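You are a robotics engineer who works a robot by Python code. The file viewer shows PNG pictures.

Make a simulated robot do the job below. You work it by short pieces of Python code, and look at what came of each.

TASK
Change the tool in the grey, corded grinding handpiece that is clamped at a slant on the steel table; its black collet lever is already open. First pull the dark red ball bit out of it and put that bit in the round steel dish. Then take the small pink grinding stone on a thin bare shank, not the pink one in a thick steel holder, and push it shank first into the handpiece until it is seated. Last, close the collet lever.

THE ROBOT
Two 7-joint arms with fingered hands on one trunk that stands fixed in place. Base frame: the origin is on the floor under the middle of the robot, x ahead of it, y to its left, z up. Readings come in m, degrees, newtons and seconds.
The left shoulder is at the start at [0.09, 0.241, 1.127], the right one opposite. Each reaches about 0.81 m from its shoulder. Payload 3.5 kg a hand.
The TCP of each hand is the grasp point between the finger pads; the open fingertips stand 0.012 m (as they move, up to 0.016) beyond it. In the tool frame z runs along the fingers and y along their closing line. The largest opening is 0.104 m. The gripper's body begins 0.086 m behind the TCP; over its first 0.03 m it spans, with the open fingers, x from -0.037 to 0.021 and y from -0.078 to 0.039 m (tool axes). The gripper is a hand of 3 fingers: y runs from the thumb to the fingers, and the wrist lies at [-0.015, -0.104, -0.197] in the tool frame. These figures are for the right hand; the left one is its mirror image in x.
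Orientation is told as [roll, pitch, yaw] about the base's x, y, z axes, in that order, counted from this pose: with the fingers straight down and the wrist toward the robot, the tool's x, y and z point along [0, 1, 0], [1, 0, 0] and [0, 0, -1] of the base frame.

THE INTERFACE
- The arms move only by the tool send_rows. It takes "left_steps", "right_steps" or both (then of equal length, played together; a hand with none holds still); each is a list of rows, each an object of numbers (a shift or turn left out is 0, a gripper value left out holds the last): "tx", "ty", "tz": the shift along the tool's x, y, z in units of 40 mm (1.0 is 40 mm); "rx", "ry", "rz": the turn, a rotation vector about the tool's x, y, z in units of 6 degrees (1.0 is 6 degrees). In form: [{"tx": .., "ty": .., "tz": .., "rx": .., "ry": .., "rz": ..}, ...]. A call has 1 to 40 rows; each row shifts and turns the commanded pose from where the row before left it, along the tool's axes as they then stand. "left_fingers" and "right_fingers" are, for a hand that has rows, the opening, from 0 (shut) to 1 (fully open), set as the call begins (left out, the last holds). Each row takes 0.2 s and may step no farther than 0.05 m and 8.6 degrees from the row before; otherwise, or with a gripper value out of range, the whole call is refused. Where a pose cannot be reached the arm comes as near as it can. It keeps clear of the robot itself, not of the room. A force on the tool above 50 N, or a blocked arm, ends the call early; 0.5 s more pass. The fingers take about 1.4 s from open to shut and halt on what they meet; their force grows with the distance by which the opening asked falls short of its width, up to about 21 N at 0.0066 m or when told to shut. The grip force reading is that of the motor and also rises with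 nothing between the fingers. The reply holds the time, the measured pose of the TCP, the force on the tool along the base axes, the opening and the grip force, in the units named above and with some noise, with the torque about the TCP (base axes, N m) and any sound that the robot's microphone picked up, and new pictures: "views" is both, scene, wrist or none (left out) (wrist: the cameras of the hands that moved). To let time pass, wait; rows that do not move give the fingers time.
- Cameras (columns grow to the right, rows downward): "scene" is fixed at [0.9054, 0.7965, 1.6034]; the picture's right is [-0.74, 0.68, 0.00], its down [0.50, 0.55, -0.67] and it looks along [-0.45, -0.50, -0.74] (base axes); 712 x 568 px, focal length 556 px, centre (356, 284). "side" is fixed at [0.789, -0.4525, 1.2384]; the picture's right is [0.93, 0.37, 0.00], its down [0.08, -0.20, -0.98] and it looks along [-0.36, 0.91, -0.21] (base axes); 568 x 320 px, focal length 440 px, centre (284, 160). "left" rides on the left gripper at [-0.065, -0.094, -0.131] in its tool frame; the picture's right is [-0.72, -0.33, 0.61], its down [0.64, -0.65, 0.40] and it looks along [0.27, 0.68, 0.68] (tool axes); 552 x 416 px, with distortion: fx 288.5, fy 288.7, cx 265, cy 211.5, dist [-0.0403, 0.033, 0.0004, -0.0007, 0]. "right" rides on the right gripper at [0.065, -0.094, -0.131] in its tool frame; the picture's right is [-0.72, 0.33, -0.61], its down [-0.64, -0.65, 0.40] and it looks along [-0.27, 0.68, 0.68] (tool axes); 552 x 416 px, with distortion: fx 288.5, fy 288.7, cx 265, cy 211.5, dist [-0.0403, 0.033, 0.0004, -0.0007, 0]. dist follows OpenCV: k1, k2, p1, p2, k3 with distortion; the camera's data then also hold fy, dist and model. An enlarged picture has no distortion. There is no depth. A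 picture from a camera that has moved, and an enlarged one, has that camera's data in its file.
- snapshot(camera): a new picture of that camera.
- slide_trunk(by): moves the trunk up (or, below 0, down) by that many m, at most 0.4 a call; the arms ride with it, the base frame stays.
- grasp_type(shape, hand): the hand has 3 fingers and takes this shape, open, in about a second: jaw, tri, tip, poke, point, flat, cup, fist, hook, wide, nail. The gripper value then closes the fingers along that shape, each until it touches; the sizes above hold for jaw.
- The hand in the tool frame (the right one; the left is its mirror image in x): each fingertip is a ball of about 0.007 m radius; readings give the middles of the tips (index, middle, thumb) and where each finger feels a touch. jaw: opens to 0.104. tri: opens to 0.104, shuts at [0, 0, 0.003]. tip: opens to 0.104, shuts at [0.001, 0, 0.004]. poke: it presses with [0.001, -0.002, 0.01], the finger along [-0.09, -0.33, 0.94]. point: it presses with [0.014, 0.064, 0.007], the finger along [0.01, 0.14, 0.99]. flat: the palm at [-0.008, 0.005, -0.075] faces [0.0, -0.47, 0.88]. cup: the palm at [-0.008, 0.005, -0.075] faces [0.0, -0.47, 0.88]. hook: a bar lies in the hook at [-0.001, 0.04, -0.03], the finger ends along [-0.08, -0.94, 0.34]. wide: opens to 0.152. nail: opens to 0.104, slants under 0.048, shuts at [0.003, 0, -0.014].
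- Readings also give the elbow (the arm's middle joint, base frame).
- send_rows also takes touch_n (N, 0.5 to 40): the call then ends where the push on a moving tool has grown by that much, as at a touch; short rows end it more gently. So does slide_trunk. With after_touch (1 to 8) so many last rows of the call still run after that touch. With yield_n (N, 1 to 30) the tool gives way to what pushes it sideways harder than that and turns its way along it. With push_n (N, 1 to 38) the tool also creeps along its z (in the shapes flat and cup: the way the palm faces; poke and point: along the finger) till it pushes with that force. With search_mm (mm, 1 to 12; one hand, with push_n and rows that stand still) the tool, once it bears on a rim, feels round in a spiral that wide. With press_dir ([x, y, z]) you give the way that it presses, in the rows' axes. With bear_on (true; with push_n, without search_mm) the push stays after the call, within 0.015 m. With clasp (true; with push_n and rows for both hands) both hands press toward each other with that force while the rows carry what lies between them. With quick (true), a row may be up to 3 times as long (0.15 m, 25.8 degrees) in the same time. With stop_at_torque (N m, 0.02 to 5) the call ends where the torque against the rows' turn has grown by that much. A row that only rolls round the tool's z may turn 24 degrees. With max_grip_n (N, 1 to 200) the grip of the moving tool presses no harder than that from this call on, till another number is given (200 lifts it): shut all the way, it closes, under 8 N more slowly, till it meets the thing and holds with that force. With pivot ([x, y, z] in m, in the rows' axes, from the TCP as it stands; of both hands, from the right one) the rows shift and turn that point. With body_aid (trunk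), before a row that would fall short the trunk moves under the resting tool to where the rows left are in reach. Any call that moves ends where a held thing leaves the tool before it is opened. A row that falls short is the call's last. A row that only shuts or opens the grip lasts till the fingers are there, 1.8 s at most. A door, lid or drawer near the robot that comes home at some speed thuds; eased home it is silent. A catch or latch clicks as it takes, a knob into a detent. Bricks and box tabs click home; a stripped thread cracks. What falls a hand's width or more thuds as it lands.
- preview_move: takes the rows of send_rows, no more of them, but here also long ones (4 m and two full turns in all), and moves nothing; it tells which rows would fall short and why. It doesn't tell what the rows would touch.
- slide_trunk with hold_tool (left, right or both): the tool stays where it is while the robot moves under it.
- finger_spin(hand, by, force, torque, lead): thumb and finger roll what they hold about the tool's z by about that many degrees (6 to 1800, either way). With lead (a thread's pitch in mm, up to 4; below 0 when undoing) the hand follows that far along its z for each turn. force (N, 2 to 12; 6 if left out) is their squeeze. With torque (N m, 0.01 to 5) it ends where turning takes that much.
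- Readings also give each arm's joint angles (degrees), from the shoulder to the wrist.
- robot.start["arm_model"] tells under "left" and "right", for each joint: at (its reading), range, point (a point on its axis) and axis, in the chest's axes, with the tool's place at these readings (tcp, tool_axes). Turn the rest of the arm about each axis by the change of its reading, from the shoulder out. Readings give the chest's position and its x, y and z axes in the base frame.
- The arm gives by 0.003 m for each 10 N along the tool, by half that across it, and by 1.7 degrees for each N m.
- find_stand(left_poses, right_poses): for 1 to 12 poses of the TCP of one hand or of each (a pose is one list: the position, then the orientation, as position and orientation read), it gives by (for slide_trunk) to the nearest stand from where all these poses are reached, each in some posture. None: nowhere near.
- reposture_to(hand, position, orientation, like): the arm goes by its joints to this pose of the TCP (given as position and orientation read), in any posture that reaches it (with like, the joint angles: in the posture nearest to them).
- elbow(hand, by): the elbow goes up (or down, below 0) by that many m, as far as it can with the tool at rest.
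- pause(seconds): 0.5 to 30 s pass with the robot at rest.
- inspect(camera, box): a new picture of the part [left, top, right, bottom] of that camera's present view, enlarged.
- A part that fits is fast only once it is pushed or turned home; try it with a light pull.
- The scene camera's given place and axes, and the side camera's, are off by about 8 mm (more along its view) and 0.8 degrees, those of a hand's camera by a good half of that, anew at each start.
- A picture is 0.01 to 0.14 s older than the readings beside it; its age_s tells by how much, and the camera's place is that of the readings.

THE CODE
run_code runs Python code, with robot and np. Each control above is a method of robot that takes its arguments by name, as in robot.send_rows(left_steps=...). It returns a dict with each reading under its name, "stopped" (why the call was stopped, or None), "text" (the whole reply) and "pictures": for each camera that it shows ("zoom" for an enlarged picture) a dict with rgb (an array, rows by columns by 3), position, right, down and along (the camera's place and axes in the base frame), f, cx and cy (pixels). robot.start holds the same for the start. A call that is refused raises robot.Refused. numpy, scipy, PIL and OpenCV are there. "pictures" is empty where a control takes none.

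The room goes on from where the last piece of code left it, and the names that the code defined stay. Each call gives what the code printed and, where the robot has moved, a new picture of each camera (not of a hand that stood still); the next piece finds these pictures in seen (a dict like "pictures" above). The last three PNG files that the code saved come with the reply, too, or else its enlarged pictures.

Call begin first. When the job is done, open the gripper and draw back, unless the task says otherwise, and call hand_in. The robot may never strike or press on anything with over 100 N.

Request:
begin()

```text
The code runs in /workdir/runs/start0.
t: 0.0
left_position: [0.3108, 0.4756, 1.1223]
left_orientation: [0.0, 0.1, -0.1]
left_wrist_force: [0.8, 0.4, 0.0]
left_ft_torque: [-0.03, 0.02, -0.02]
left_opening: 0.1037
left_grip_force: 0.0
left_shape: jaw
left_fingertips: [[-0.006, 0.0585, 0.0033], [0.0103, 0.0587, 0.0042], [-0.0002, -0.0585, 0.0017]]
left_joint angles: [-5.0, 74.5, 78.3, 121.1, 94.5, -115.2, 17.6]
left_elbow: [0.0809, 0.5415, 1.0743]
right_position: [0.5364, 0.0286, 1.1965]
right_orientation: [0.0, 0.0, 0.1]
right_wrist_force: [0.7, 0.2, 0.7]
right_ft_torque: [-0.04, 0.01, 0.0]
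right_opening: 0.1037
right_grip_force: 0.0
right_shape: jaw
right_fingertips: [[0.0047, 0.0584, 0.0033], [-0.0112, 0.0587, 0.0042], [-0.0006, -0.0585, 0.0016]]
right_joint angles: [129.1, 2.7, -74.4, 72.2, -103.5, 101.4, -113.1]
right_elbow: [0.3527, -0.23, 1.273]
trunk travel left (down, up): [-0.225, 0.529]
chest position: [0.0697, -0.0005, 1.1297]
chest axes: [[0.9807, 0.0, -0.1953], [0.0, 1.0, 0.0], [0.1953, 0.0, 0.9807]]
at 0 s; pictures: scene, right, left, side
```

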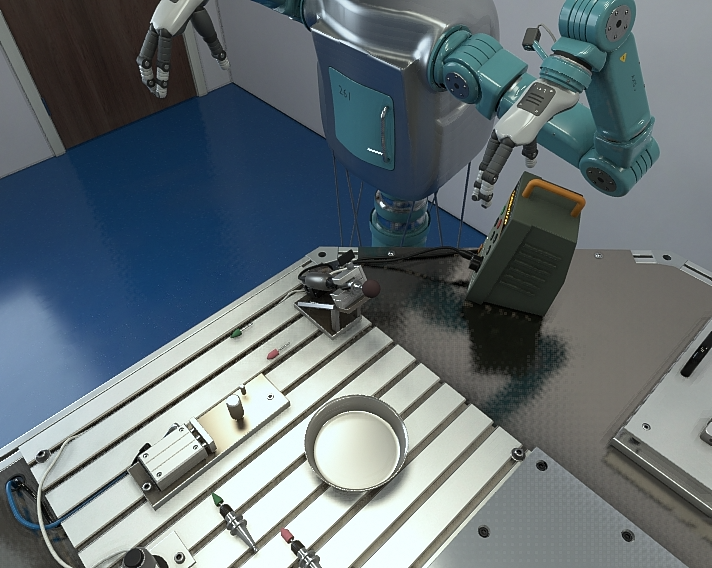

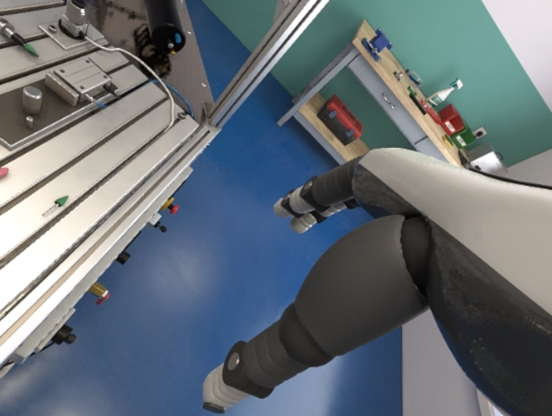

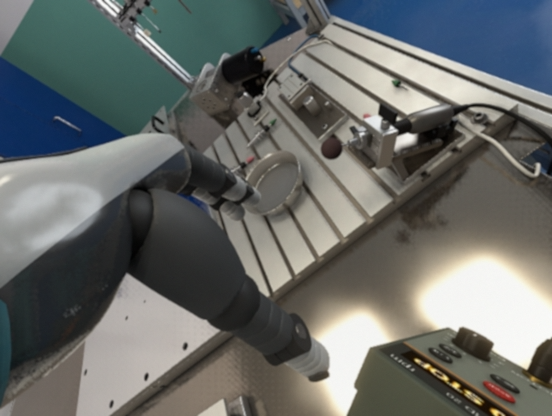

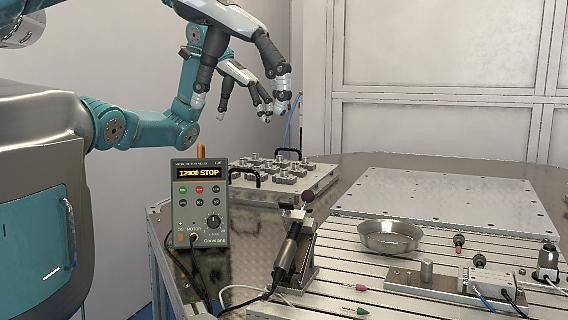

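```python
import numpy as np, json
from PIL import Image
print(robot.start.keys())
for k,v in robot.start['pictures'].items():
    print(k,{a:(b if a!='rgb' else b.shape) for a,b in v.items()})
print(json.dumps(robot.start['arm_model'],default=str))
def save(p,n):
    Image.fromarray(p['rgb']).save(n)
Z={}
def zoom(cam,box,n):
    r=robot.inspect(camera=cam,box=box); p=r['pictures']['zoom']; save(p,n+'.png'); Z[n]=p
    print(n,{a:(b if a!='rgb' else b.shape) for a,b in p.items()})
    return p
zoom('scene',[280,235,400,345],'s1')
zoom('side',[250,180,350,310],'d1')
zoom('left',[310,70,480,200],'l1')
```

```text
dict_keys(['stopped', 'text', 't', 'left_position', 'left_orientation', 'left_wrist_force', 'left_ft_torque', 'left_opening', 'left_grip_force', 'left_shape', 'left_fingertips', 'left_joint angles', 'left_elbow', 'right_position', 'right_orientation', 'right_wrist_force', 'right_ft_torque', 'right_opening', 'right_grip_force', 'right_shape', 'right_fingertips', 'right_joint angles', 'right_elbow', 'trunk travel left (down, up)', 'chest position', 'chest axes', 'pictures', 'arm_model'])
scene {'position': array([0.9054, 0.7965, 1.6034]), 'right': array([-0.7366,  0.6763,  0.    ]), 'down': array([ 0.5007,  0.5454, -0.6722]), 'along': array([-0.4546, -0.4952, -0.7403]), 'f': 556.2, 'cx': 356.0, 'cy': 284.0, 'age_s': 0.12, 'rgb': (568, 712, 3)}
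right {'position': array([0.4403, 0.094 , 1.3275]), 'right': array([ 0.3273, -0.7202,  0.6118]), 'down': array([-0.6532, -0.6403, -0.4043]), 'along': array([ 0.6829, -0.2673, -0.6799]), 'f': 288.5, 'cx': 265.0, 'cy': 211.5, 'fy': 288.7, 'dist': array([-0.0403,  0.033 ,  0.0004, -0.0007,  0.    ]), 'model': 'radial', 'age_s': 0.053, 'rgb': (416, 552, 3)}
left {'position': array([0.2156, 0.4109, 1.2534]), 'right': array([-0.3266, -0.7192, -0.6133]), 'down': array([-0.6516,  0.6413, -0.405 ]), 'along': array([ 0.6846,  0.2674, -0.6781]), 'f': 288.5, 'cx': 265.0, 'cy': 211.5, 'fy': 288.7, 'dist': array([-0.0403,  0.033 ,  0.0004, -0.0007,  0.    ]), 'model': 'radial', 'age_s': 0.031, 'rgb': (416, 552, 3)}
side {'position': array([ 0.789 , -0.4525,  1.2384]), 'right': array([0.9296, 0.3686, 0.    ]), 'down': array([ 0.0783, -0.1974, -0.9772]), 'along': array([-0.3602,  0.9084, -0.2123]), 'f': 439.6, 'cx': 284.0, 'cy': 160.0, 'age_s': 0.086, 'rgb': (320, 568, 3)}
{"left": {"at": [-5.03, 74.45, 78.28, 121.13, 94.49, -115.17, 17.56], "range": [[-66.0, 170.0], [-23.0, 147.0], [-147.0, 147.0], [2.0, 144.0], [-164.0, 164.0], [-115.0, 115.0], [-172.0, 172.0]], "point": [[0.02, 0.1735, 0.0], [0.02, 0.2405, 0.0], [0.0179, 0.3277, -0.0242], [0.0211, 0.5386, -0.054], [0.0476, 0.5419, 0.0357], [0.0961, 0.4901, 0.2112], [0.1372, 0.49, 0.1746]], "axis": [[0.0, -1.0, 0.0], [0.9961, 0.0, -0.0878], [0.0235, -0.9634, 0.267], [0.9582, -0.0545, -0.2809], [-0.2563, 0.2734, -0.9271], [-0.2019, -0.9531, -0.2253], [-0.7466, 0.0009, 0.6653]], "slides": [false, false, false, false, false, false, false], "tcp": [0.2371, 0.4748, 0.0382], "tool_axes": [[0.0012, 1.0, 0.0], [0.9806, -0.0012, 0.1958], [0.1958, -0.0002, -0.9806]]}, "right": {"at": [129.13, 2.72, -74.43, 72.23, -103.54, 101.37, -113.09], "range":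 [[-66.0, 170.0], [-23.0, 147.0], [-147.0, 147.0], [2.0, 144.0], [-164.0, 164.0], [-115.0, 115.0], [-172.0, 172.0]], "point": [[0.02, -0.1735, 0.0], [0.02, -0.2405, 0.0], [0.0901, -0.2448, 0.057], [0.2499, -0.2272, 0.1969], [0.2819, -0.1566, 0.2494], [0.3025, 0.0141, 0.3285], [0.3436, 0.0141, 0.2919]], "axis": [[0.0, -1.0, 0.0], [0.6311, 0.0, -0.7757], [0.7748, -0.0475, 0.6304], [-0.6178, -0.2682, 0.7392], [0.1089, 0.9018, 0.4182], [-0.6125, 0.3922, -0.6863], [0.7461, 0.0001, -0.6658]], "slides": [false, false, false, false, false, false, false], "tcp": [0.4435, 0.0292, 0.1554], "tool_axes": [[0.0, 1.0, 0.0001], [0.9808, 0.0, 0.1951], [0.1951, 0.0001, -0.9808]]}}
s1 {'position': array([0.9054, 0.7965, 1.6034]), 'right': array([-0.7366,  0.6763,  0.    ]), 'down': array([ 0.5007,  0.5454, -0.6722]), 'along': array([-0.4546, -0.4952, -0.7403]), 'f': 2872.3, 'cx': 438.6, 'cy': 253.0, 'age_s': 0.12, 'rgb': (568, 712, 3)}
d1 {'position': array([ 0.789 , -0.4525,  1.2384]), 'right': array([0.9296, 0.3686, 0.    ]), 'down': array([ 0.0783, -0.1974, -0.9772]), 'along': array([-0.3602,  0.9084, -0.2123]), 'f': 1082.1, 'cx': 244.6, 'cy': -49.2, 'age_s': 0.086, 'rgb': (320, 568, 3)}
l1 {'position': array([0.2156, 0.4109, 1.2534]), 'right': array([-0.3266, -0.7192, -0.6133]), 'down': array([-0.6516,  0.6413, -0.405 ]), 'along': array([ 0.6846,  0.2674, -0.6781]), 'f': 913.6, 'cx': -140.7, 'cy': 453.5, 'age_s': 0.031, 'rgb': (417, 552, 3)}
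at 0 s; pictures: s1.png, d1.png, l1.png
```

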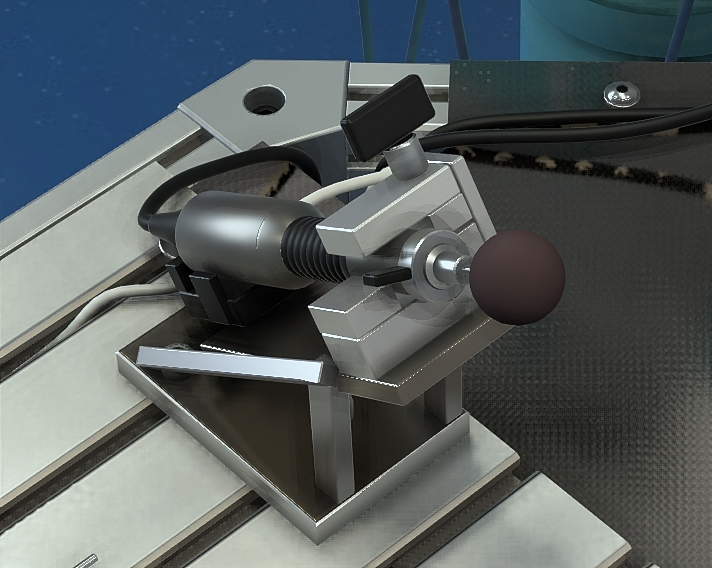

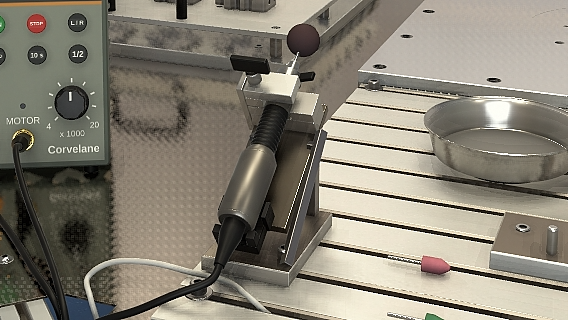

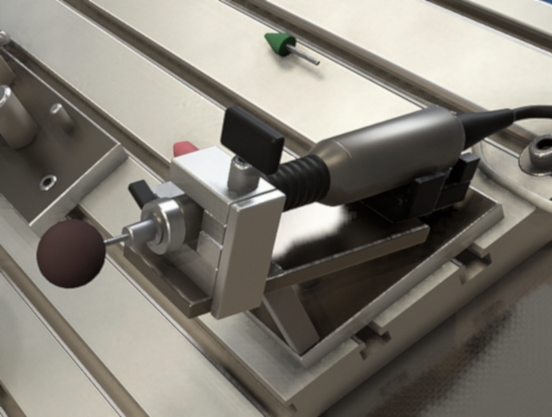

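```python
zoom('scene',[325,255,390,310],'s2')
zoom('side',[275,183,325,233],'d2')
zoom('left',[315,100,405,180],'l2')
```

```text
s2 {'position': array([0.9054, 0.7965, 1.6034]), 'right': array([-0.7366,  0.6763,  0.    ]), 'down': array([ 0.5007,  0.5454, -0.6722]), 'along': array([-0.4546, -0.4952, -0.7403]), 'f': 5744.5, 'cx': 340.5, 'cy': 299.5, 'age_s': 0.12, 'rgb': (568, 712, 3)}
d2 {'position': array([ 0.789 , -0.4525,  1.2384]), 'right': array([0.9296, 0.3686, 0.    ]), 'down': array([ 0.0783, -0.1974, -0.9772]), 'along': array([-0.3602,  0.9084, -0.2123]), 'f': 2813.4, 'cx': 181.6, 'cy': -147.2, 'age_s': 0.086, 'rgb': (320, 568, 3)}
l2 {'position': array([0.2156, 0.4109, 1.2534]), 'right': array([-0.3266, -0.7192, -0.6133]), 'down': array([-0.6516,  0.6413, -0.405 ]), 'along': array([ 0.6846,  0.2674, -0.6781]), 'f': 1481.6, 'cx': -216.6, 'cy': 579.3, 'age_s': 0.031, 'rgb': (417, 552, 3)}
at 0 s; pictures: s2.png, d2.png, l2.png
```

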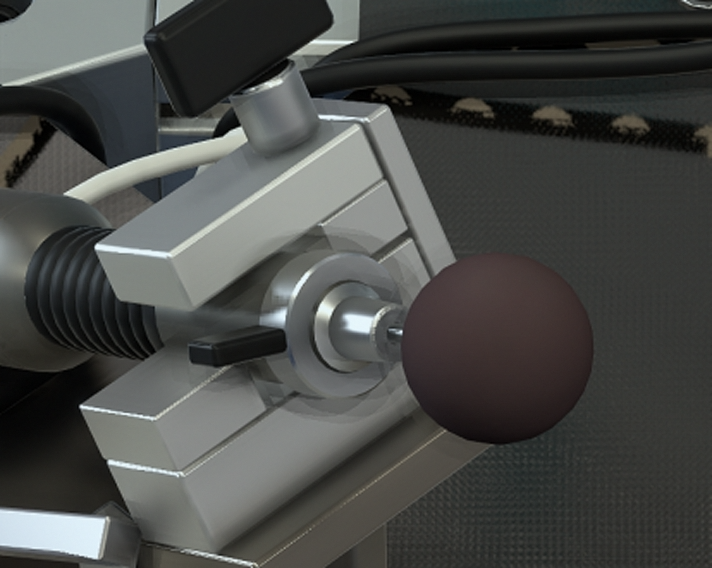

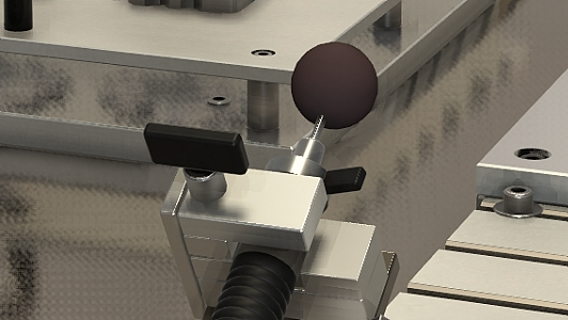

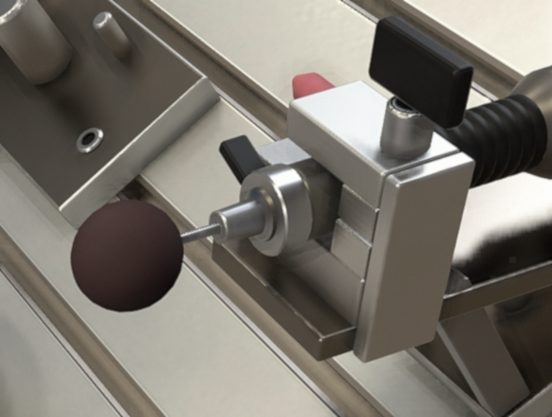

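```python
zoom('scene',[215,310,305,380],'s3')
zoom('side',[325,270,385,320],'d3')
zoom('scene',[180,380,420,568],'s4')
```

```text
s3 {'position': array([0.9054, 0.7965, 1.6034]), 'right': array([-0.7366,  0.6763,  0.    ]), 'down': array([ 0.5007,  0.5454, -0.6722]), 'along': array([-0.4546, -0.4952, -0.7403]), 'f': 4400.5, 'cx': 1115.5, 'cy': -198.6, 'age_s': 0.12, 'rgb': (568, 712, 3)}
d3 {'position': array([ 0.789 , -0.4525,  1.2384]), 'right': array([0.9296, 0.3686, 0.    ]), 'down': array([ 0.0783, -0.1974, -0.9772]), 'along': array([-0.3602,  0.9084, -0.2123]), 'f': 2813.4, 'cx': -170.4, 'cy': -704.0, 'age_s': 0.086, 'rgb': (320, 568, 3)}
s4 {'position': array([0.9054, 0.7965, 1.6034]), 'right': array([-0.7366,  0.6763,  0.    ]), 'down': array([ 0.5007,  0.5454, -0.6722]), 'along': array([-0.4546, -0.4952, -0.7403]), 'f': 1650.2, 'cx': 522.1, 'cy': -274.5, 'age_s': 0.12, 'rgb': (568, 712, 3)}
at 0 s; pictures: s3.png, d3.png, s4.png
```

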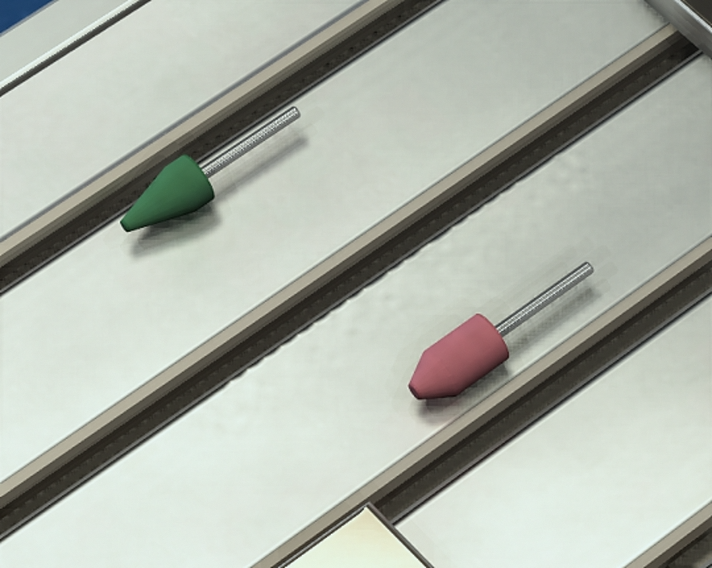

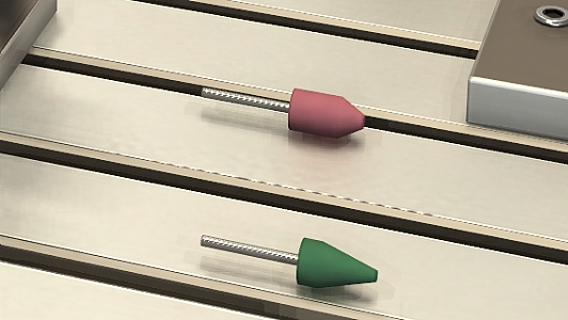

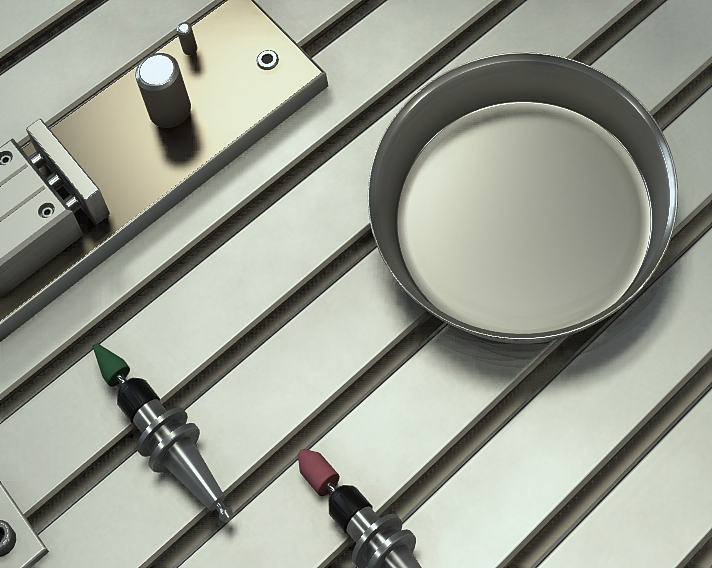

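```python
import cv2
from scipy.spatial.transform import Rotation as Rot
np.set_printoptions(precision=4,suppress=True,linewidth=150)
def ray(p,u,v):
    if 'dist' in p and p.get('dist') is not None:
        K=np.array([[p['f'],0,p['cx']],[0,p.get('fy',p['f']),p['cy']],[0,0,1.]])
        x,y=cv2.undistortPoints(np.array([[[u,v]]],float),K,np.array(p['dist']))[0,0]
    else:
        x=(u-p['cx'])/p['f']; y=(v-p['cy'])/p['f']
    d=np.array(p['along'])+x*np.array(p['right'])+y*np.array(p['down'])
    return np.array(p['position']),d/np.linalg.norm(d)
def proj(p,X):
    d=np.array(X)-p['position']; c=np.array([d@p['right'],d@p['down'],d@p['along']])
    if 'dist' in p:
        K=np.array([[p['f'],0,p['cx']],[0,p.get('fy',p['f']),p['cy']],[0,0,1.]])
        return cv2.projectPoints(c[None],np.zeros(3),np.zeros(3),K,np.array(p['dist']))[0][0,0]
    return np.array([p['cx']+p['f']*c[0]/c[2],p['cy']+p['f']*c[1]/c[2]])
def tri(*obs):
    A=np.zeros((3,3));b=np.zeros(3);rs=[]
    for p,u,v in obs:
        if isinstance(p,str): p=Z[p]
        o,d=ray(p,u,v);M=np.eye(3)-np.outer(d,d);A+=M;b+=M@o;rs.append((o,M))
    X=np.linalg.solve(A,b)
    return X,np.array([np.linalg.norm(M@(X-o)) for o,M in rs])
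def onz(p,u,v,z):
    if isinstance(p,str): p=Z[p]
    o,d=ray(p,u,v); return o+d*(z-o[2])/d[2]
ball=tri(('s2',497.5,348),('d2',334,85),('l2',127,255));print('ball',ball)
print('ball r',96/5744.5*np.linalg.norm(ball[0]-Z['s2']['position']),43.5/2813.4*np.linalg.norm(ball[0]-Z['d2']['position']))
print('nose',tri(('s2',390,331),('d2',312,143),('l2',218,228)))
print('lever end',tri(('s2',200,354),('d2',362,177),('l2',232,145)))
print('tail',tri(('s1',150,225),('d1',219,265),('l1',510,117)))
print('pink tip',tri(('s3',415,390),('d3',364,120)))
print('pink base',tri(('s3',494,336),('d3',291,108)))
print('pink shank',tri(('s3',591,267),('d3',203,93)))
print('green tip',tri(('s3',125,225),('d3',377,275)))
print('green shank',tri(('s3',298,111),('d3',202,241)))
P=robot.start['pictures']
print('dish',tri((P['scene'],356.5,442),(P['side'],390,230),(P['left'],273,180)))
```

```text
ball (array([0.5067, 0.395 , 0.9681]), array([0.0017, 0.0019, 0.0014]))
ball r 0.014216546735098928 0.01443026524680857
nose (array([0.5068, 0.3728, 0.9541]), array([0.0012, 0.0012, 0.0008]))
lever end (array([0.5297, 0.3546, 0.9512]), array([0.0013, 0.0013, 0.0007]))
tail (array([0.5068, 0.2096, 0.8475]), array([0.0014, 0.001 , 0.001 ]))
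pink tip (array([0.6554, 0.3031, 0.8298]), array([0.0018, 0.0018]))
pink base (array([0.6342, 0.303 , 0.8294]), array([0.0015, 0.0015]))
pink shank (array([0.6077, 0.3026, 0.8292]), array([0.0016, 0.0016]))
green tip (array([0.675 , 0.2242, 0.8287]), array([0.0011, 0.0011]))
green shank (array([0.6282, 0.2236, 0.8285]), array([0.0008, 0.0008]))
dish (array([0.661 , 0.5225, 0.8654]), array([0.0061, 0.0035, 0.0057]))
at 0 s; pictures: none, as the robot has not moved
```

```python
R0=np.array([[0,1,0],[1,0,0],[0,0,-1.]]).T
def ori2R(o): return Rot.from_euler('xyz',o,degrees=True).as_matrix()@R0
def R2ori(R): return Rot.from_matrix(R@R0.T).as_euler('xyz',degrees=True)
S={'last':robot.start}
def upd(r):
    for k,v in r.items():
        if k not in('pictures',): S[k]=v
    return r
upd(robot.start)
def pose(h='left'): return np.array(S[h+'_position'],float),ori2R(S[h+'_orientation'])
def mkrows(p0,Ra,p1,Rb,step=0.03,ang=6,n=None):
    rv=Rot.from_matrix(Ra.T@Rb).as_rotvec()
    d=np.array(p1)-p0
    if n is None: n=max(1,int(np.ceil(max(np.linalg.norm(d)/step,np.degrees(np.linalg.norm(rv))/ang))))
    rows=[];R=Ra.copy()
    for i in range(n):
        t=R.T@(d/n)/0.04; r=np.degrees(rv/n)/6
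        rows.append(dict(tx=float(t[0]),ty=float(t[1]),tz=float(t[2]),rx=float(r[0]),ry=float(r[1]),rz=float(r[2])))
        R=R@Rot.from_rotvec(rv/n).as_matrix()
    return rows
def show(r,h='left'):
    print('t',r.get('t'),'stop:',r['stopped'],'|',*[f"{k}={r.get(h+'_'+k)}" for k in('position','orientation','wrist_force','ft_torque','opening','grip_force')])
def extra(r):
    known=('t:','left_','right_','trunk','chest')
    for l in r['text'].split('\n'):
        if not l.startswith(known) or 'touch' in l: print('   >',l)
print('box top corners')
print(tri((P['scene'],583,199),(P['side'],200,144)), tri((P['scene'],525,172),(P['side'],171,159)), tri((P['scene'],466,298),(P['side'],172,248)))
for nm,ps in dict(ball=[[0.507,0.395,0.968,33,0,0]],pink0=[[0.64,0.303,0.832,0,0,-90]],pink15=[[0.64,0.303,0.832,15,0,-90]],pinkm15=[[0.64,0.303,0.832,-15,0,-90]],pinkm33=[[0.64,0.303,0.832,-33,0,-90]],dish=[[0.66,0.52,0.85,0,0,0]]).items():
    r=robot.find_stand(left_poses=ps); print(nm,ori2R(ps[0][3:])[:,2],r['text'])
p,R=pose()
rows=mkrows(p,R,[0.507,0.395-0.05,0.968+0.08],ori2R([33,0,0]))
print(robot.preview_move(left_steps=rows)['text'])
```

```text
box top corners
(array([0.1627, 0.5263, 1.0338]), array([0.0002, 0.0002])) (array([0.1526, 0.4104, 1.017 ]), array([0.0016, 0.0016])) (array([0.1991, 0.3895, 0.769 ]), array([0.0475, 0.0475]))
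ball [ 0.      0.5446 -0.8387] by: 0.0
pink0 [ 0.  0. -1.] by: -0.2
pink15 [ 0.2588  0.     -0.9659] by: -0.2
pinkm15 [-0.2588 -0.     -0.9659] by: None
pinkm33 [-0.5446 -0.     -0.8387] by: None
dish [ 0.  0. -1.] by: -0.2
every row is in reach
left fingertips at the last pose, as now bent (base frame): [[0.565, 0.341, 1.043], [0.566, 0.356, 1.051], [0.448, 0.345, 1.047]]
at 0 s; pictures: scene, side
```

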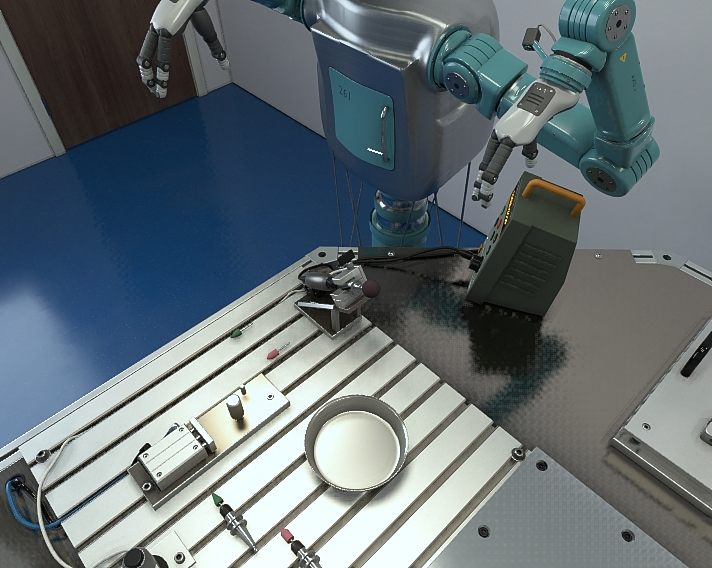

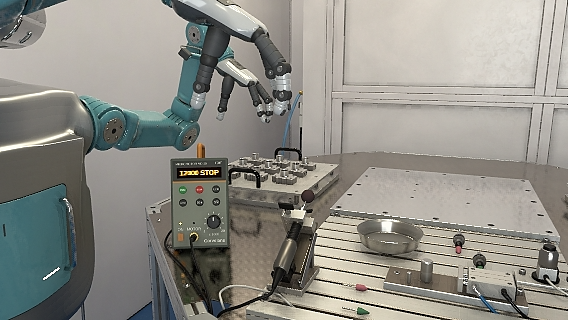

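```python
zoom('scene',[440,150,640,330],'sb')
zoom('side',[100,100,290,270],'db')
AM=robot.start['arm_model']
def fk(q,h='left',cp=None,ca=None):
    m=AM[h]; R=np.eye(3); t=np.zeros(3); pts=[]
    for i in range(7):
        p=np.array(m['point'][i]); a=np.array(m['axis'][i]); a=a/np.linalg.norm(a)
        pts.append(R@p+t)
        Ri=Rot.from_rotvec(a*np.radians(q[i]-m['at'][i])).as_matrix()
        t=R@(p-Ri@p)+t; R=R@Ri
    tcp=R@np.array(m['tcp'])+t; Rt=R@np.array(m['tool_axes']).T
    cp=np.array(S['chest position'] if cp is None else cp); C=np.array(S['chest axes'] if ca is None else ca).T
    return cp+C@tcp,C@Rt,np.array([cp+C@p for p in pts])
print(fk(S['left_joint angles']))
from scipy.optimize import least_squares
def ik(p,R,q0,h='left',elz=None,cp=None,ca=None):
    rg=np.array(AM[h]['range']); q0=np.clip(np.array(q0,float),rg[:,0]+.01,rg[:,1]-.01)
    def f(q):
        t,Rt,pts=fk(q,h,cp,ca)
        e=[*(t-p)*100,*Rot.from_matrix(Rt@R.T).as_rotvec()*20,*(q-q0)*1e-3]
        if elz is not None: e.append((pts[3][2]-elz)*3)
        return e
    s=least_squares(f,q0,bounds=(rg[:,0],rg[:,1])); t,Rt,pts=fk(s.x,h,cp,ca)
    return s.x,np.linalg.norm(t-p),pts
for nm,ps in dict(ball=[0.507,0.395,0.968,33,0,0],ball0=[0.507,0.395,0.968,0,0,0],pink0=[0.64,0.303,0.832,0,0,-90],pink15=[0.64,0.303,0.832,15,0,-90],dish=[0.65,0.51,0.85,0,0,15]).items():
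    for ez in (1.05,1.15,1.25):
        q,e,pts=ik(np.array(ps[:3]),ori2R(ps[3:]),[60,30,60,70,90,-60,17],elz=ez)
        print(nm,q.round(0),round(e,4),'elbow',pts[3],'wrist',pts[5],np.linalg.norm(pts[5]-pts[1]).round(3))
```

```text
sb {'position': array([0.9054, 0.7965, 1.6034]), 'right': array([-0.7366,  0.6763,  0.    ]), 'down': array([ 0.5007,  0.5454, -0.6722]), 'along': array([-0.4546, -0.4952, -0.7403]), 'f': 1755.3, 'cx': -224.6, 'cy': 422.8, 'age_s': 0.12, 'rgb': (568, 712, 3)}
db {'position': array([ 0.789 , -0.4525,  1.2384]), 'right': array([0.9296, 0.3686, 0.    ]), 'down': array([ 0.0783, -0.1974, -0.9772]), 'along': array([-0.3602,  0.9084, -0.2123]), 'f': 827.5, 'cx': 451.5, 'cy': 112.9, 'age_s': 0.086, 'rgb': (320, 568, 3)}
(array([0.3096, 0.4743, 1.1212]), array([[ 0.0006,  0.9999,  0.0008],
       [ 1.    , -0.0006, -0.0002],
       [-0.0002,  0.0008, -0.9999]]), array([[0.0893, 0.173 , 1.1258],
       [0.0893, 0.24  , 1.1258],
       [0.0826, 0.3272, 1.1025],
       [0.0799, 0.5381, 1.0729],
       [0.1234, 0.5414, 1.1557],
       [0.2051, 0.4896, 1.3184],
       [0.2383, 0.4895, 1.2745]]))
ball [  64.   62.  -42.  125.   34. -104.   27.] 0.0 elbow [0.2282 0.4972 1.0461] wrist [0.4026 0.3003 1.1417] 0.319
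ball [106.  70. -93. 125.  45. -91.  43.] 0.0 elbow [0.2207 0.5128 1.1363] wrist [0.4026 0.3003 1.1417] 0.319
ball [ 150.   58. -146.  125.   53.  -74.   58.] 0.0 elbow [0.2202 0.4881 1.2403] wrist [0.4026 0.3002 1.1417] 0.319
ball0 [ 44.  70. -14. 115.  64. -84.  29.] 0.0 elbow [0.1738 0.5202 1.0476] wrist [0.4026 0.4101 1.1653] 0.359
ball0 [ 89.  82. -69. 115.  72. -68.  35.] 0.0 elbow [0.1562 0.5355 1.122 ] wrist [0.4026 0.4101 1.1653] 0.359
ball0 [ 159.   78. -147.  115.   77.  -56.   39.] 0.0001 elbow [0.1511 0.5317 1.1796] wrist [0.4027 0.4101 1.1653] 0.359
pink0 [  86.   16.   -1.   12.   41.  -95. -105.] 0.0067 elbow [0.3759 0.325  1.0764] wrist [0.6408 0.4033 1.0319] 0.583
pink0 [  86.   16.   -1.   11.   40.  -94. -105.] 0.0067 elbow [0.3762 0.3249 1.0783] wrist [0.6408 0.4033 1.032 ] 0.583
pink0 [  87.   16.    1.   10.   38.  -94. -106.] 0.0067 elbow [0.3765 0.3249 1.0802] wrist [0.6408 0.4033 1.032 ] 0.583
pink15 [ 77.  39. -58.  50. 102. -75. -94.] 0.0 elbow [0.3239 0.4104 1.038 ] wrist [0.6035 0.4074 1.0264] 0.55
pink15 [ 104.   39. -123.   50.  156.  -57. -110.] 0.0 elbow [0.3402 0.4098 1.1212] wrist [0.6034 0.4074 1.0264] 0.55
pink15 [ 107.   37. -131.   50.  164.  -56. -113.] 0.0001 elbow [0.3436 0.4045 1.1308] wrist [0.6033 0.4073 1.0265] 0.55
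dish [ 70.  54. -50.  61.  57. -58.  18.] 0.0 elbow [0.2668 0.4707 1.0418] wrist [0.5452 0.4976 1.0473] 0.53
dish [ 107.   56. -120.   61.   89.  -36.   27.] 0.0 elbow [0.2795 0.4758 1.1321] wrist [0.5452 0.4976 1.0473] 0.53
dish [ 119.   49. -147.   61.  109.  -25.   23.] 0.0001 elbow [0.2959 0.4576 1.1679] wrist [0.5452 0.4975 1.0473] 0.529
at 0 s; pictures: sb.png, db.png
```

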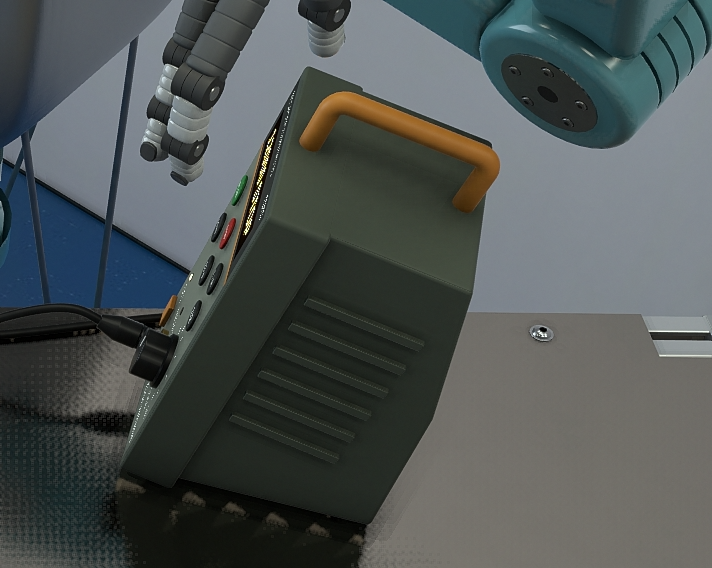

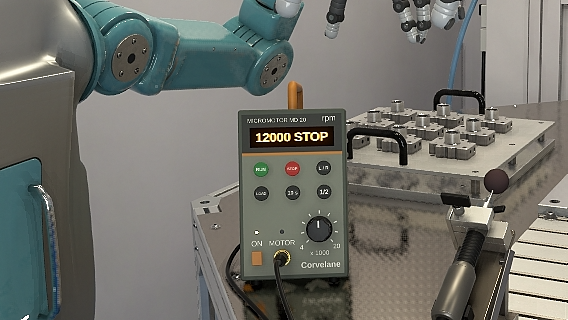

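```python
print('front top left',tri(('sb',305,68),('db',239,111)))
print('front top right',tri(('sb',270,218),('db',346,110)))
print('front bot right',tri(('sb',119,474),('db',348,277)))
print('handle front',tri(('sb',338,100),('db',296,88)))
print('back right top',onz('sb',472,292,1.015),'back left top',onz('sb',492,148,1.015),'handle back',onz('sb',492,160,1.04))
p,R=pose()
rows=mkrows(p,R,p+[0.03,0,0.03],R)
r=upd(robot.send_rows(left_steps=rows)); show(r); print(S['left_elbow'],S['left_joint angles']); print(r['text'])
```

```text
front top left (array([0.1541, 0.4087, 1.0176]), array([0.0018, 0.0018]))
front top right (array([0.2724, 0.4724, 1.017 ]), array([0.0037, 0.0037]))
front bot right (array([0.2924, 0.4319, 0.8031]), array([0.0017, 0.0017]))
handle front (array([0.2065, 0.4578, 1.0457]), array([0.0056, 0.0056]))
back right top [0.2368 0.5685 1.015 ] back left top [0.133  0.5144 1.015 ] handle back [0.1741 0.5316 1.04  ]
t 0.9 stop: None | position=[0.3403, 0.4735, 1.1525] orientation=[0.0, 0.2, -0.1] wrist_force=[0.2, -0.2, -1.1] ft_torque=[-0.03, -0.02, -0.02] opening=0.1037 grip_force=0.1
[0.0925, 0.5414, 1.1146] [-5.5, 82.6, 75.1, 114.1, 94.9, -111.1, 18.2]
t: 0.9
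left_position: [0.3403, 0.4735, 1.1525]
left_orientation: [0.0, 0.2, -0.1]
left_wrist_force: [0.2, -0.2, -1.1]
left_ft_torque: [-0.03, -0.02, -0.02]
left_opening: 0.1037
left_grip_force: 0.1
left_shape: jaw
left_fingertips: [[-0.006, 0.0585, 0.0033], [0.0103, 0.0587, 0.0042], [-0.0002, -0.0585, 0.0017]]
left_joint angles: [-5.5, 82.6, 75.1, 114.1, 94.9, -111.1, 18.2]
left_elbow: [0.0925, 0.5414, 1.1146]
right_position: [0.5364, 0.0287, 1.1964]
right_orientation: [0.0, 0.0, 0.1]
right_wrist_force: [0.0, 0.1, -1.2]
right_ft_torque: [0.01, 0.01, -0.02]
right_opening: 0.1037
right_grip_force: 0.1
right_shape: jaw
right_fingertips: [[0.0047, 0.0584, 0.0033], [-0.0112, 0.0587, 0.0042], [-0.0006, -0.0585, 0.0016]]
right_joint angles: [129.1, 2.7, -74.4, 72.3, -103.5, 101.4, -113.1]
right_elbow: [0.3527, -0.23, 1.273]
left joints allow a turn about the tool's z of: [120.0, -20.0]
trunk travel left (down, up): [-0.225, 0.529]
chest position: [0.0697, -0.0005, 1.1297]
chest axes: [[0.9807, 0.0, -0.1953], [0.0, 1.0, 0.0], [0.1953, 0.0, 0.9807]]
at 1 s; pictures: scene, left, side
```

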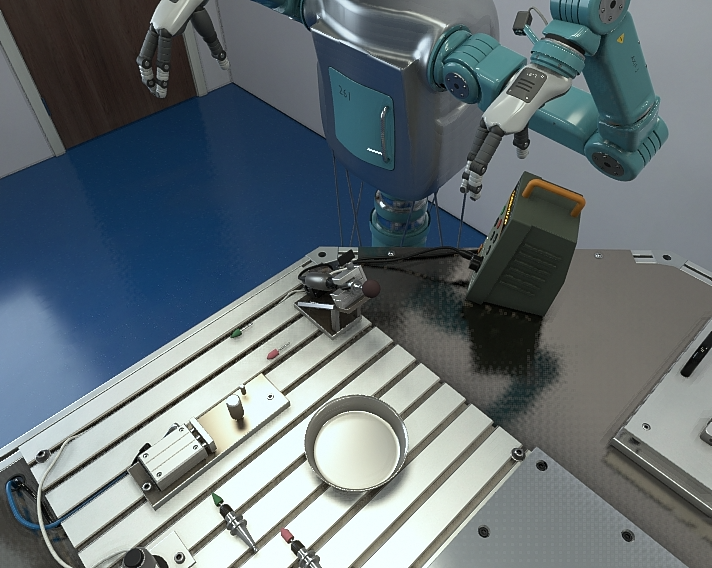

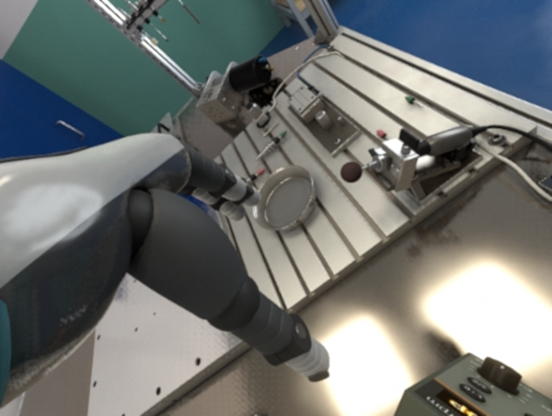

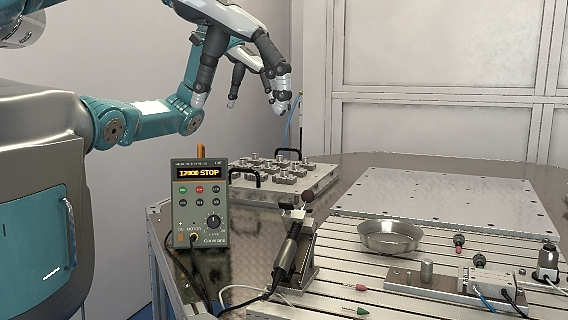

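```python
from matplotlib.path import Path as MP
```

```text
Traceback (most recent call last):
  File "code8", line 1, in <module>
    from matplotlib.path import Path as MP
ModuleNotFoundError: No module named 'matplotlib'
at 1 s; pictures: none, as the robot has not moved
```

```python
BC=np.array([[0.154,0.409],[0.272,0.465],[0.237,0.5685],[0.130,0.514]])
BP=[]
for a in np.linspace(0,1,9):
    for b in np.linspace(0,1,9):
        xy=(1-a)*((1-b)*BC[0]+b*BC[1])+a*((1-b)*BC[3]+b*BC[2])
        for z in ((1.02,0.99,0.96,0.93,0.9) if a in(0,1) or b in (0,1) else (1.02,)): BP.append([*xy,z])
for a in np.linspace(0,1,6): BP.append([0.21-0.04*a,0.45+0.085*a,1.053])
BP=np.array(BP)
def segd(a,b,P):
    d=b-a;t=np.clip((P-a)@d/(d@d),0,1);return np.linalg.norm(P-a-t[:,None]*d,axis=1).min()
def clear(q,cp=None,ca=None):
    t,R,pts=fk(q,'left',cp,ca)
    return round(min(segd(pts[2],pts[3],BP),segd(pts[3],pts[4],BP),segd(pts[4],pts[5],BP),segd(pts[5],t,BP)),3)
print('start',clear(robot.start['left_joint angles']),'now',clear(S['left_joint angles']))
q0=np.array(S['left_joint angles'])
tp=np.array([0.47,0.42,1.12])
q,e,pts=ik(tp,ori2R([0,0,0]),[130,70,-90,110,80,-80,40],elz=1.24); print(q,e,pts[3])
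for a in np.linspace(0,1,9):
    qq=q0+(q-q0)*a; t,R,pts=fk(qq); print(t,R2ori(R).round(0),pts[3],clear(qq))
qtarget=q
```

```text
start 0.075 now 0.098
[ 170.       79.1643 -128.4386  107.7712   93.2625  -81.4796   26.412 ] 4.6548798005688767e-05 [0.1345 0.532  1.1928]
[0.3393 0.4735 1.1504] [-0.  0. -0.] [0.0931 0.5427 1.1129] 0.098
[0.3662 0.4563 1.14  ] [-3. -0. -3.] [0.1096 0.5418 1.1082] 0.082
[0.3922 0.4357 1.1335] [-5. -0. -5.] [0.1271 0.5402 1.1096] 0.071
[0.4155 0.4149 1.1301] [-5. -0. -7.] [0.143  0.538  1.1173] 0.07
[0.435  0.3976 1.1285] [-5. -0. -9.] [0.1549 0.5357 1.1305] 0.079
[0.4504 0.3874 1.1276] [-4.  0. -9.] [0.1607 0.5336 1.1472] 0.095
[0.4615 0.3873 1.1263] [-2.  0. -7.] [0.1592 0.5322 1.1651] 0.112
[0.4682 0.3984 1.1241] [-1.  0. -4.] [0.1502 0.5316 1.1813] 0.128
[0.47 0.42 1.12] [0. 0. 0.] [0.1345 0.532  1.1928] 0.142
at 1 s; pictures: none, as the robot has not moved
```

```python
r=upd(robot.slide_trunk(by=0.07)); show(r); print(S['chest position'],S['chest axes'],S['left_elbow'],S['left_joint angles'],S['trunk travel left (down, up)'])
q0=np.array(S['left_joint angles'])
tp=np.array([0.49,0.40,1.15])
q,e,pts=ik(tp,ori2R([0,0,0]),[110,70,-80,110,80,-80,40],elz=1.22); print(q,e,pts[3])
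for a in np.linspace(0,1,9):
    qq=q0+(q-q0)*a; t,R,pts=fk(qq); print(t,R2ori(R).round(0),pts[3],clear(qq))
```

```text
t 2.3 stop: None | position=[0.3422, 0.475, 1.2205] orientation=[0.2, 0.0, -0.1] wrist_force=[0.4, 0.0, 0.1] ft_torque=[-0.01, 0.01, -0.02] opening=0.1037 grip_force=0.1
[0.0477, -0.0003, 1.202] [[0.9914, 0.0, -0.1311], [0.0, 1.0, -0.0001], [0.1311, 0.0001, 0.9914]] [0.0927, 0.5419, 1.1834] [20.8, 82.4, 43.8, 112.1, 90.8, -111.0, 17.7] [-0.295, 0.459]
[104.9961  76.5253 -69.6868 106.9251  81.1506 -83.81    29.6677] 5.720986154398008e-07 [0.1619 0.5272 1.2219]
[0.341  0.4744 1.2212] [ 0. -0. -0.] [0.0924 0.5418 1.1845] 0.153
[0.3636 0.4648 1.2106] [-2.  0. -0.] [0.1024 0.5407 1.1823] 0.146
[0.3858 0.4536 1.2006] [-3.  0. -1.] [0.113  0.5392 1.182 ] 0.141
[0.4072 0.4415 1.1911] [-4.  0. -1.] [0.1237 0.5375 1.1837] 0.139
[0.4273 0.4292 1.1822] [-4.  0. -1.] [0.1341 0.5355 1.1875] 0.139
[0.4458 0.4178 1.1738] [-4.  0. -1.] [0.1436 0.5334 1.1934] 0.143
[0.4625 0.4084 1.1656] [-3.  0. -1.] [0.1517 0.5312 1.2013] 0.149
[0.4773 0.4021 1.1577] [-2.  0. -1.] [0.1579 0.5291 1.2109] 0.158
[0.49 0.4  1.15] [-0. -0.  0.] [0.1619 0.5272 1.2219] 0.169
at 2 s; pictures: scene, right, left, side
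```

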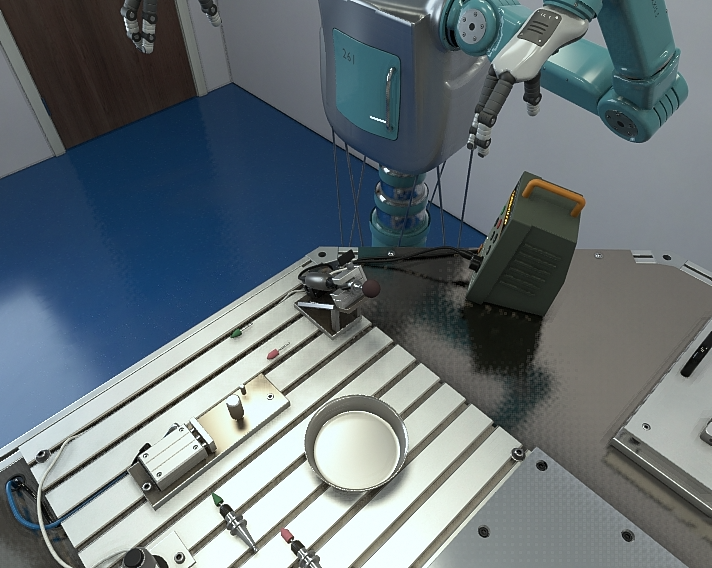

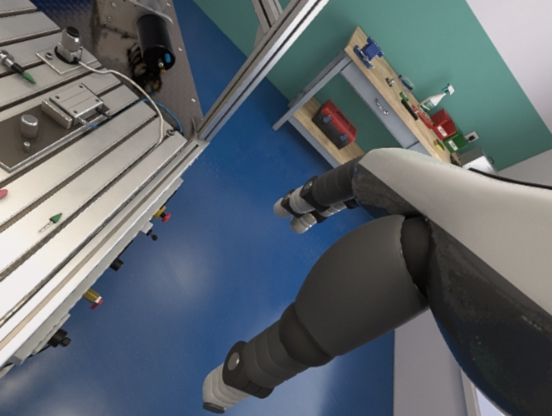

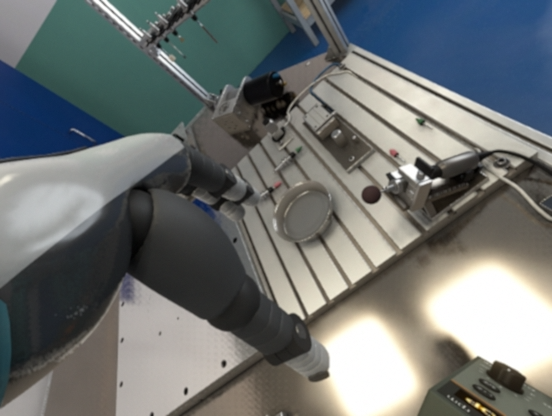

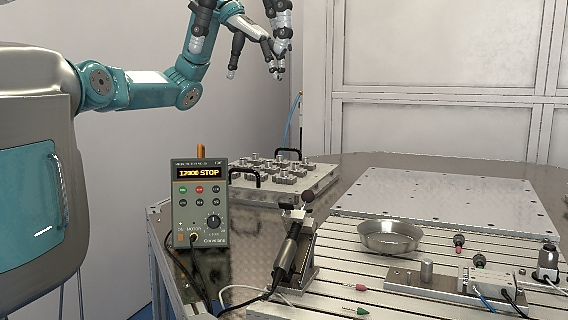

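```python
r=upd(robot.reposture_to(hand='left',position=tp.tolist(),orientation=[0,0,0],like=q.tolist())); show(r); print(S['left_elbow'],S['left_joint angles'],clear(S['left_joint angles']))
for sh in ('tri','tip','nail','jaw'):
    r=upd(robot.grasp_type(shape=sh,hand='left')); print(sh,S['left_fingertips'])
    for o in (0.28,0.12):
        r=upd(robot.send_rows(left_steps=[{}],left_fingers=o)); print('  ',o,S['left_opening'],S['left_fingertips'])
    r=robot.snapshot(camera='left'); save(r['pictures']['left'],'sh_'+sh+'.png')
ims=[np.array(Image.open('sh_'+s+'.png')) for s in ('tri','tip','nail','jaw')]
Image.fromarray(np.vstack([np.hstack(ims[:2]),np.hstack(ims[2:])])).save('shapes.png')
```

```text
t 5.8 stop: None | position=[0.4897, 0.4009, 1.15] orientation=[0.1, 0.0, -0.1] wrist_force=[0.3, 0.7, 0.8] ft_torque=[-0.01, 0.03, -0.03] opening=0.1037 grip_force=0.0
[0.1658, 0.5279, 1.2164] [97.0, 75.7, -61.2, 107.1, 79.4, -85.3, 29.3] 0.165
tri [[-0.0082, 0.0578, 0.0029], [0.0088, 0.0584, 0.0045], [-0.0002, -0.0585, 0.0017]]
   0.28 0.0295 [[-0.0086, 0.0202, 0.0042], [0.009, 0.0198, 0.0024], [-0.0001, -0.0213, 0.0022]]
   0.12 0.0128 [[-0.0091, 0.0121, 0.0038], [0.0093, 0.0124, 0.0031], [0.0, -0.0121, 0.0025]]
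tip [[-0.0025, 0.0584, 0.0028], [0.0091, -0.0025, -0.0468], [0.0, -0.0579, 0.002]]
   0.28 0.029 [[0.0, 0.0214, 0.0039], [0.0091, -0.0044, -0.0466], [-0.0001, -0.0217, 0.0027]]
   0.12 0.0119 [[-0.0016, 0.0059, 0.0025], [0.0086, -0.0043, -0.0498], [-0.0017, -0.0081, 0.0016]]
nail [[0.0002, 0.0578, 0.0029], [0.0092, -0.004, -0.0469], [0.0, -0.058, 0.0022]]
   0.28 0.0281 [[-0.0022, 0.0202, -0.0148], [0.0095, -0.0039, -0.0474], [-0.002, -0.0203, -0.0161]]
   0.12 0.0125 [[-0.0034, 0.0128, -0.014], [0.0088, -0.0042, -0.0471], [-0.0019, -0.0136, -0.0149]]
jaw [[-0.0061, 0.057, 0.003], [0.011, 0.0528, 0.0051], [-0.0009, -0.0571, 0.0014]]
   0.28 0.0303 [[-0.0061, 0.0212, 0.0041], [0.0108, 0.0209, 0.0036], [0.0001, -0.0219, 0.0037]]
   0.12 0.0124 [[-0.0058, 0.0122, 0.0033], [0.0102, 0.0114, 0.0044], [-0.0008, -0.0123, 0.002]]
at 23 s; pictures: scene, left, side, sh_nail.png, sh_jaw.png, shapes.png
```

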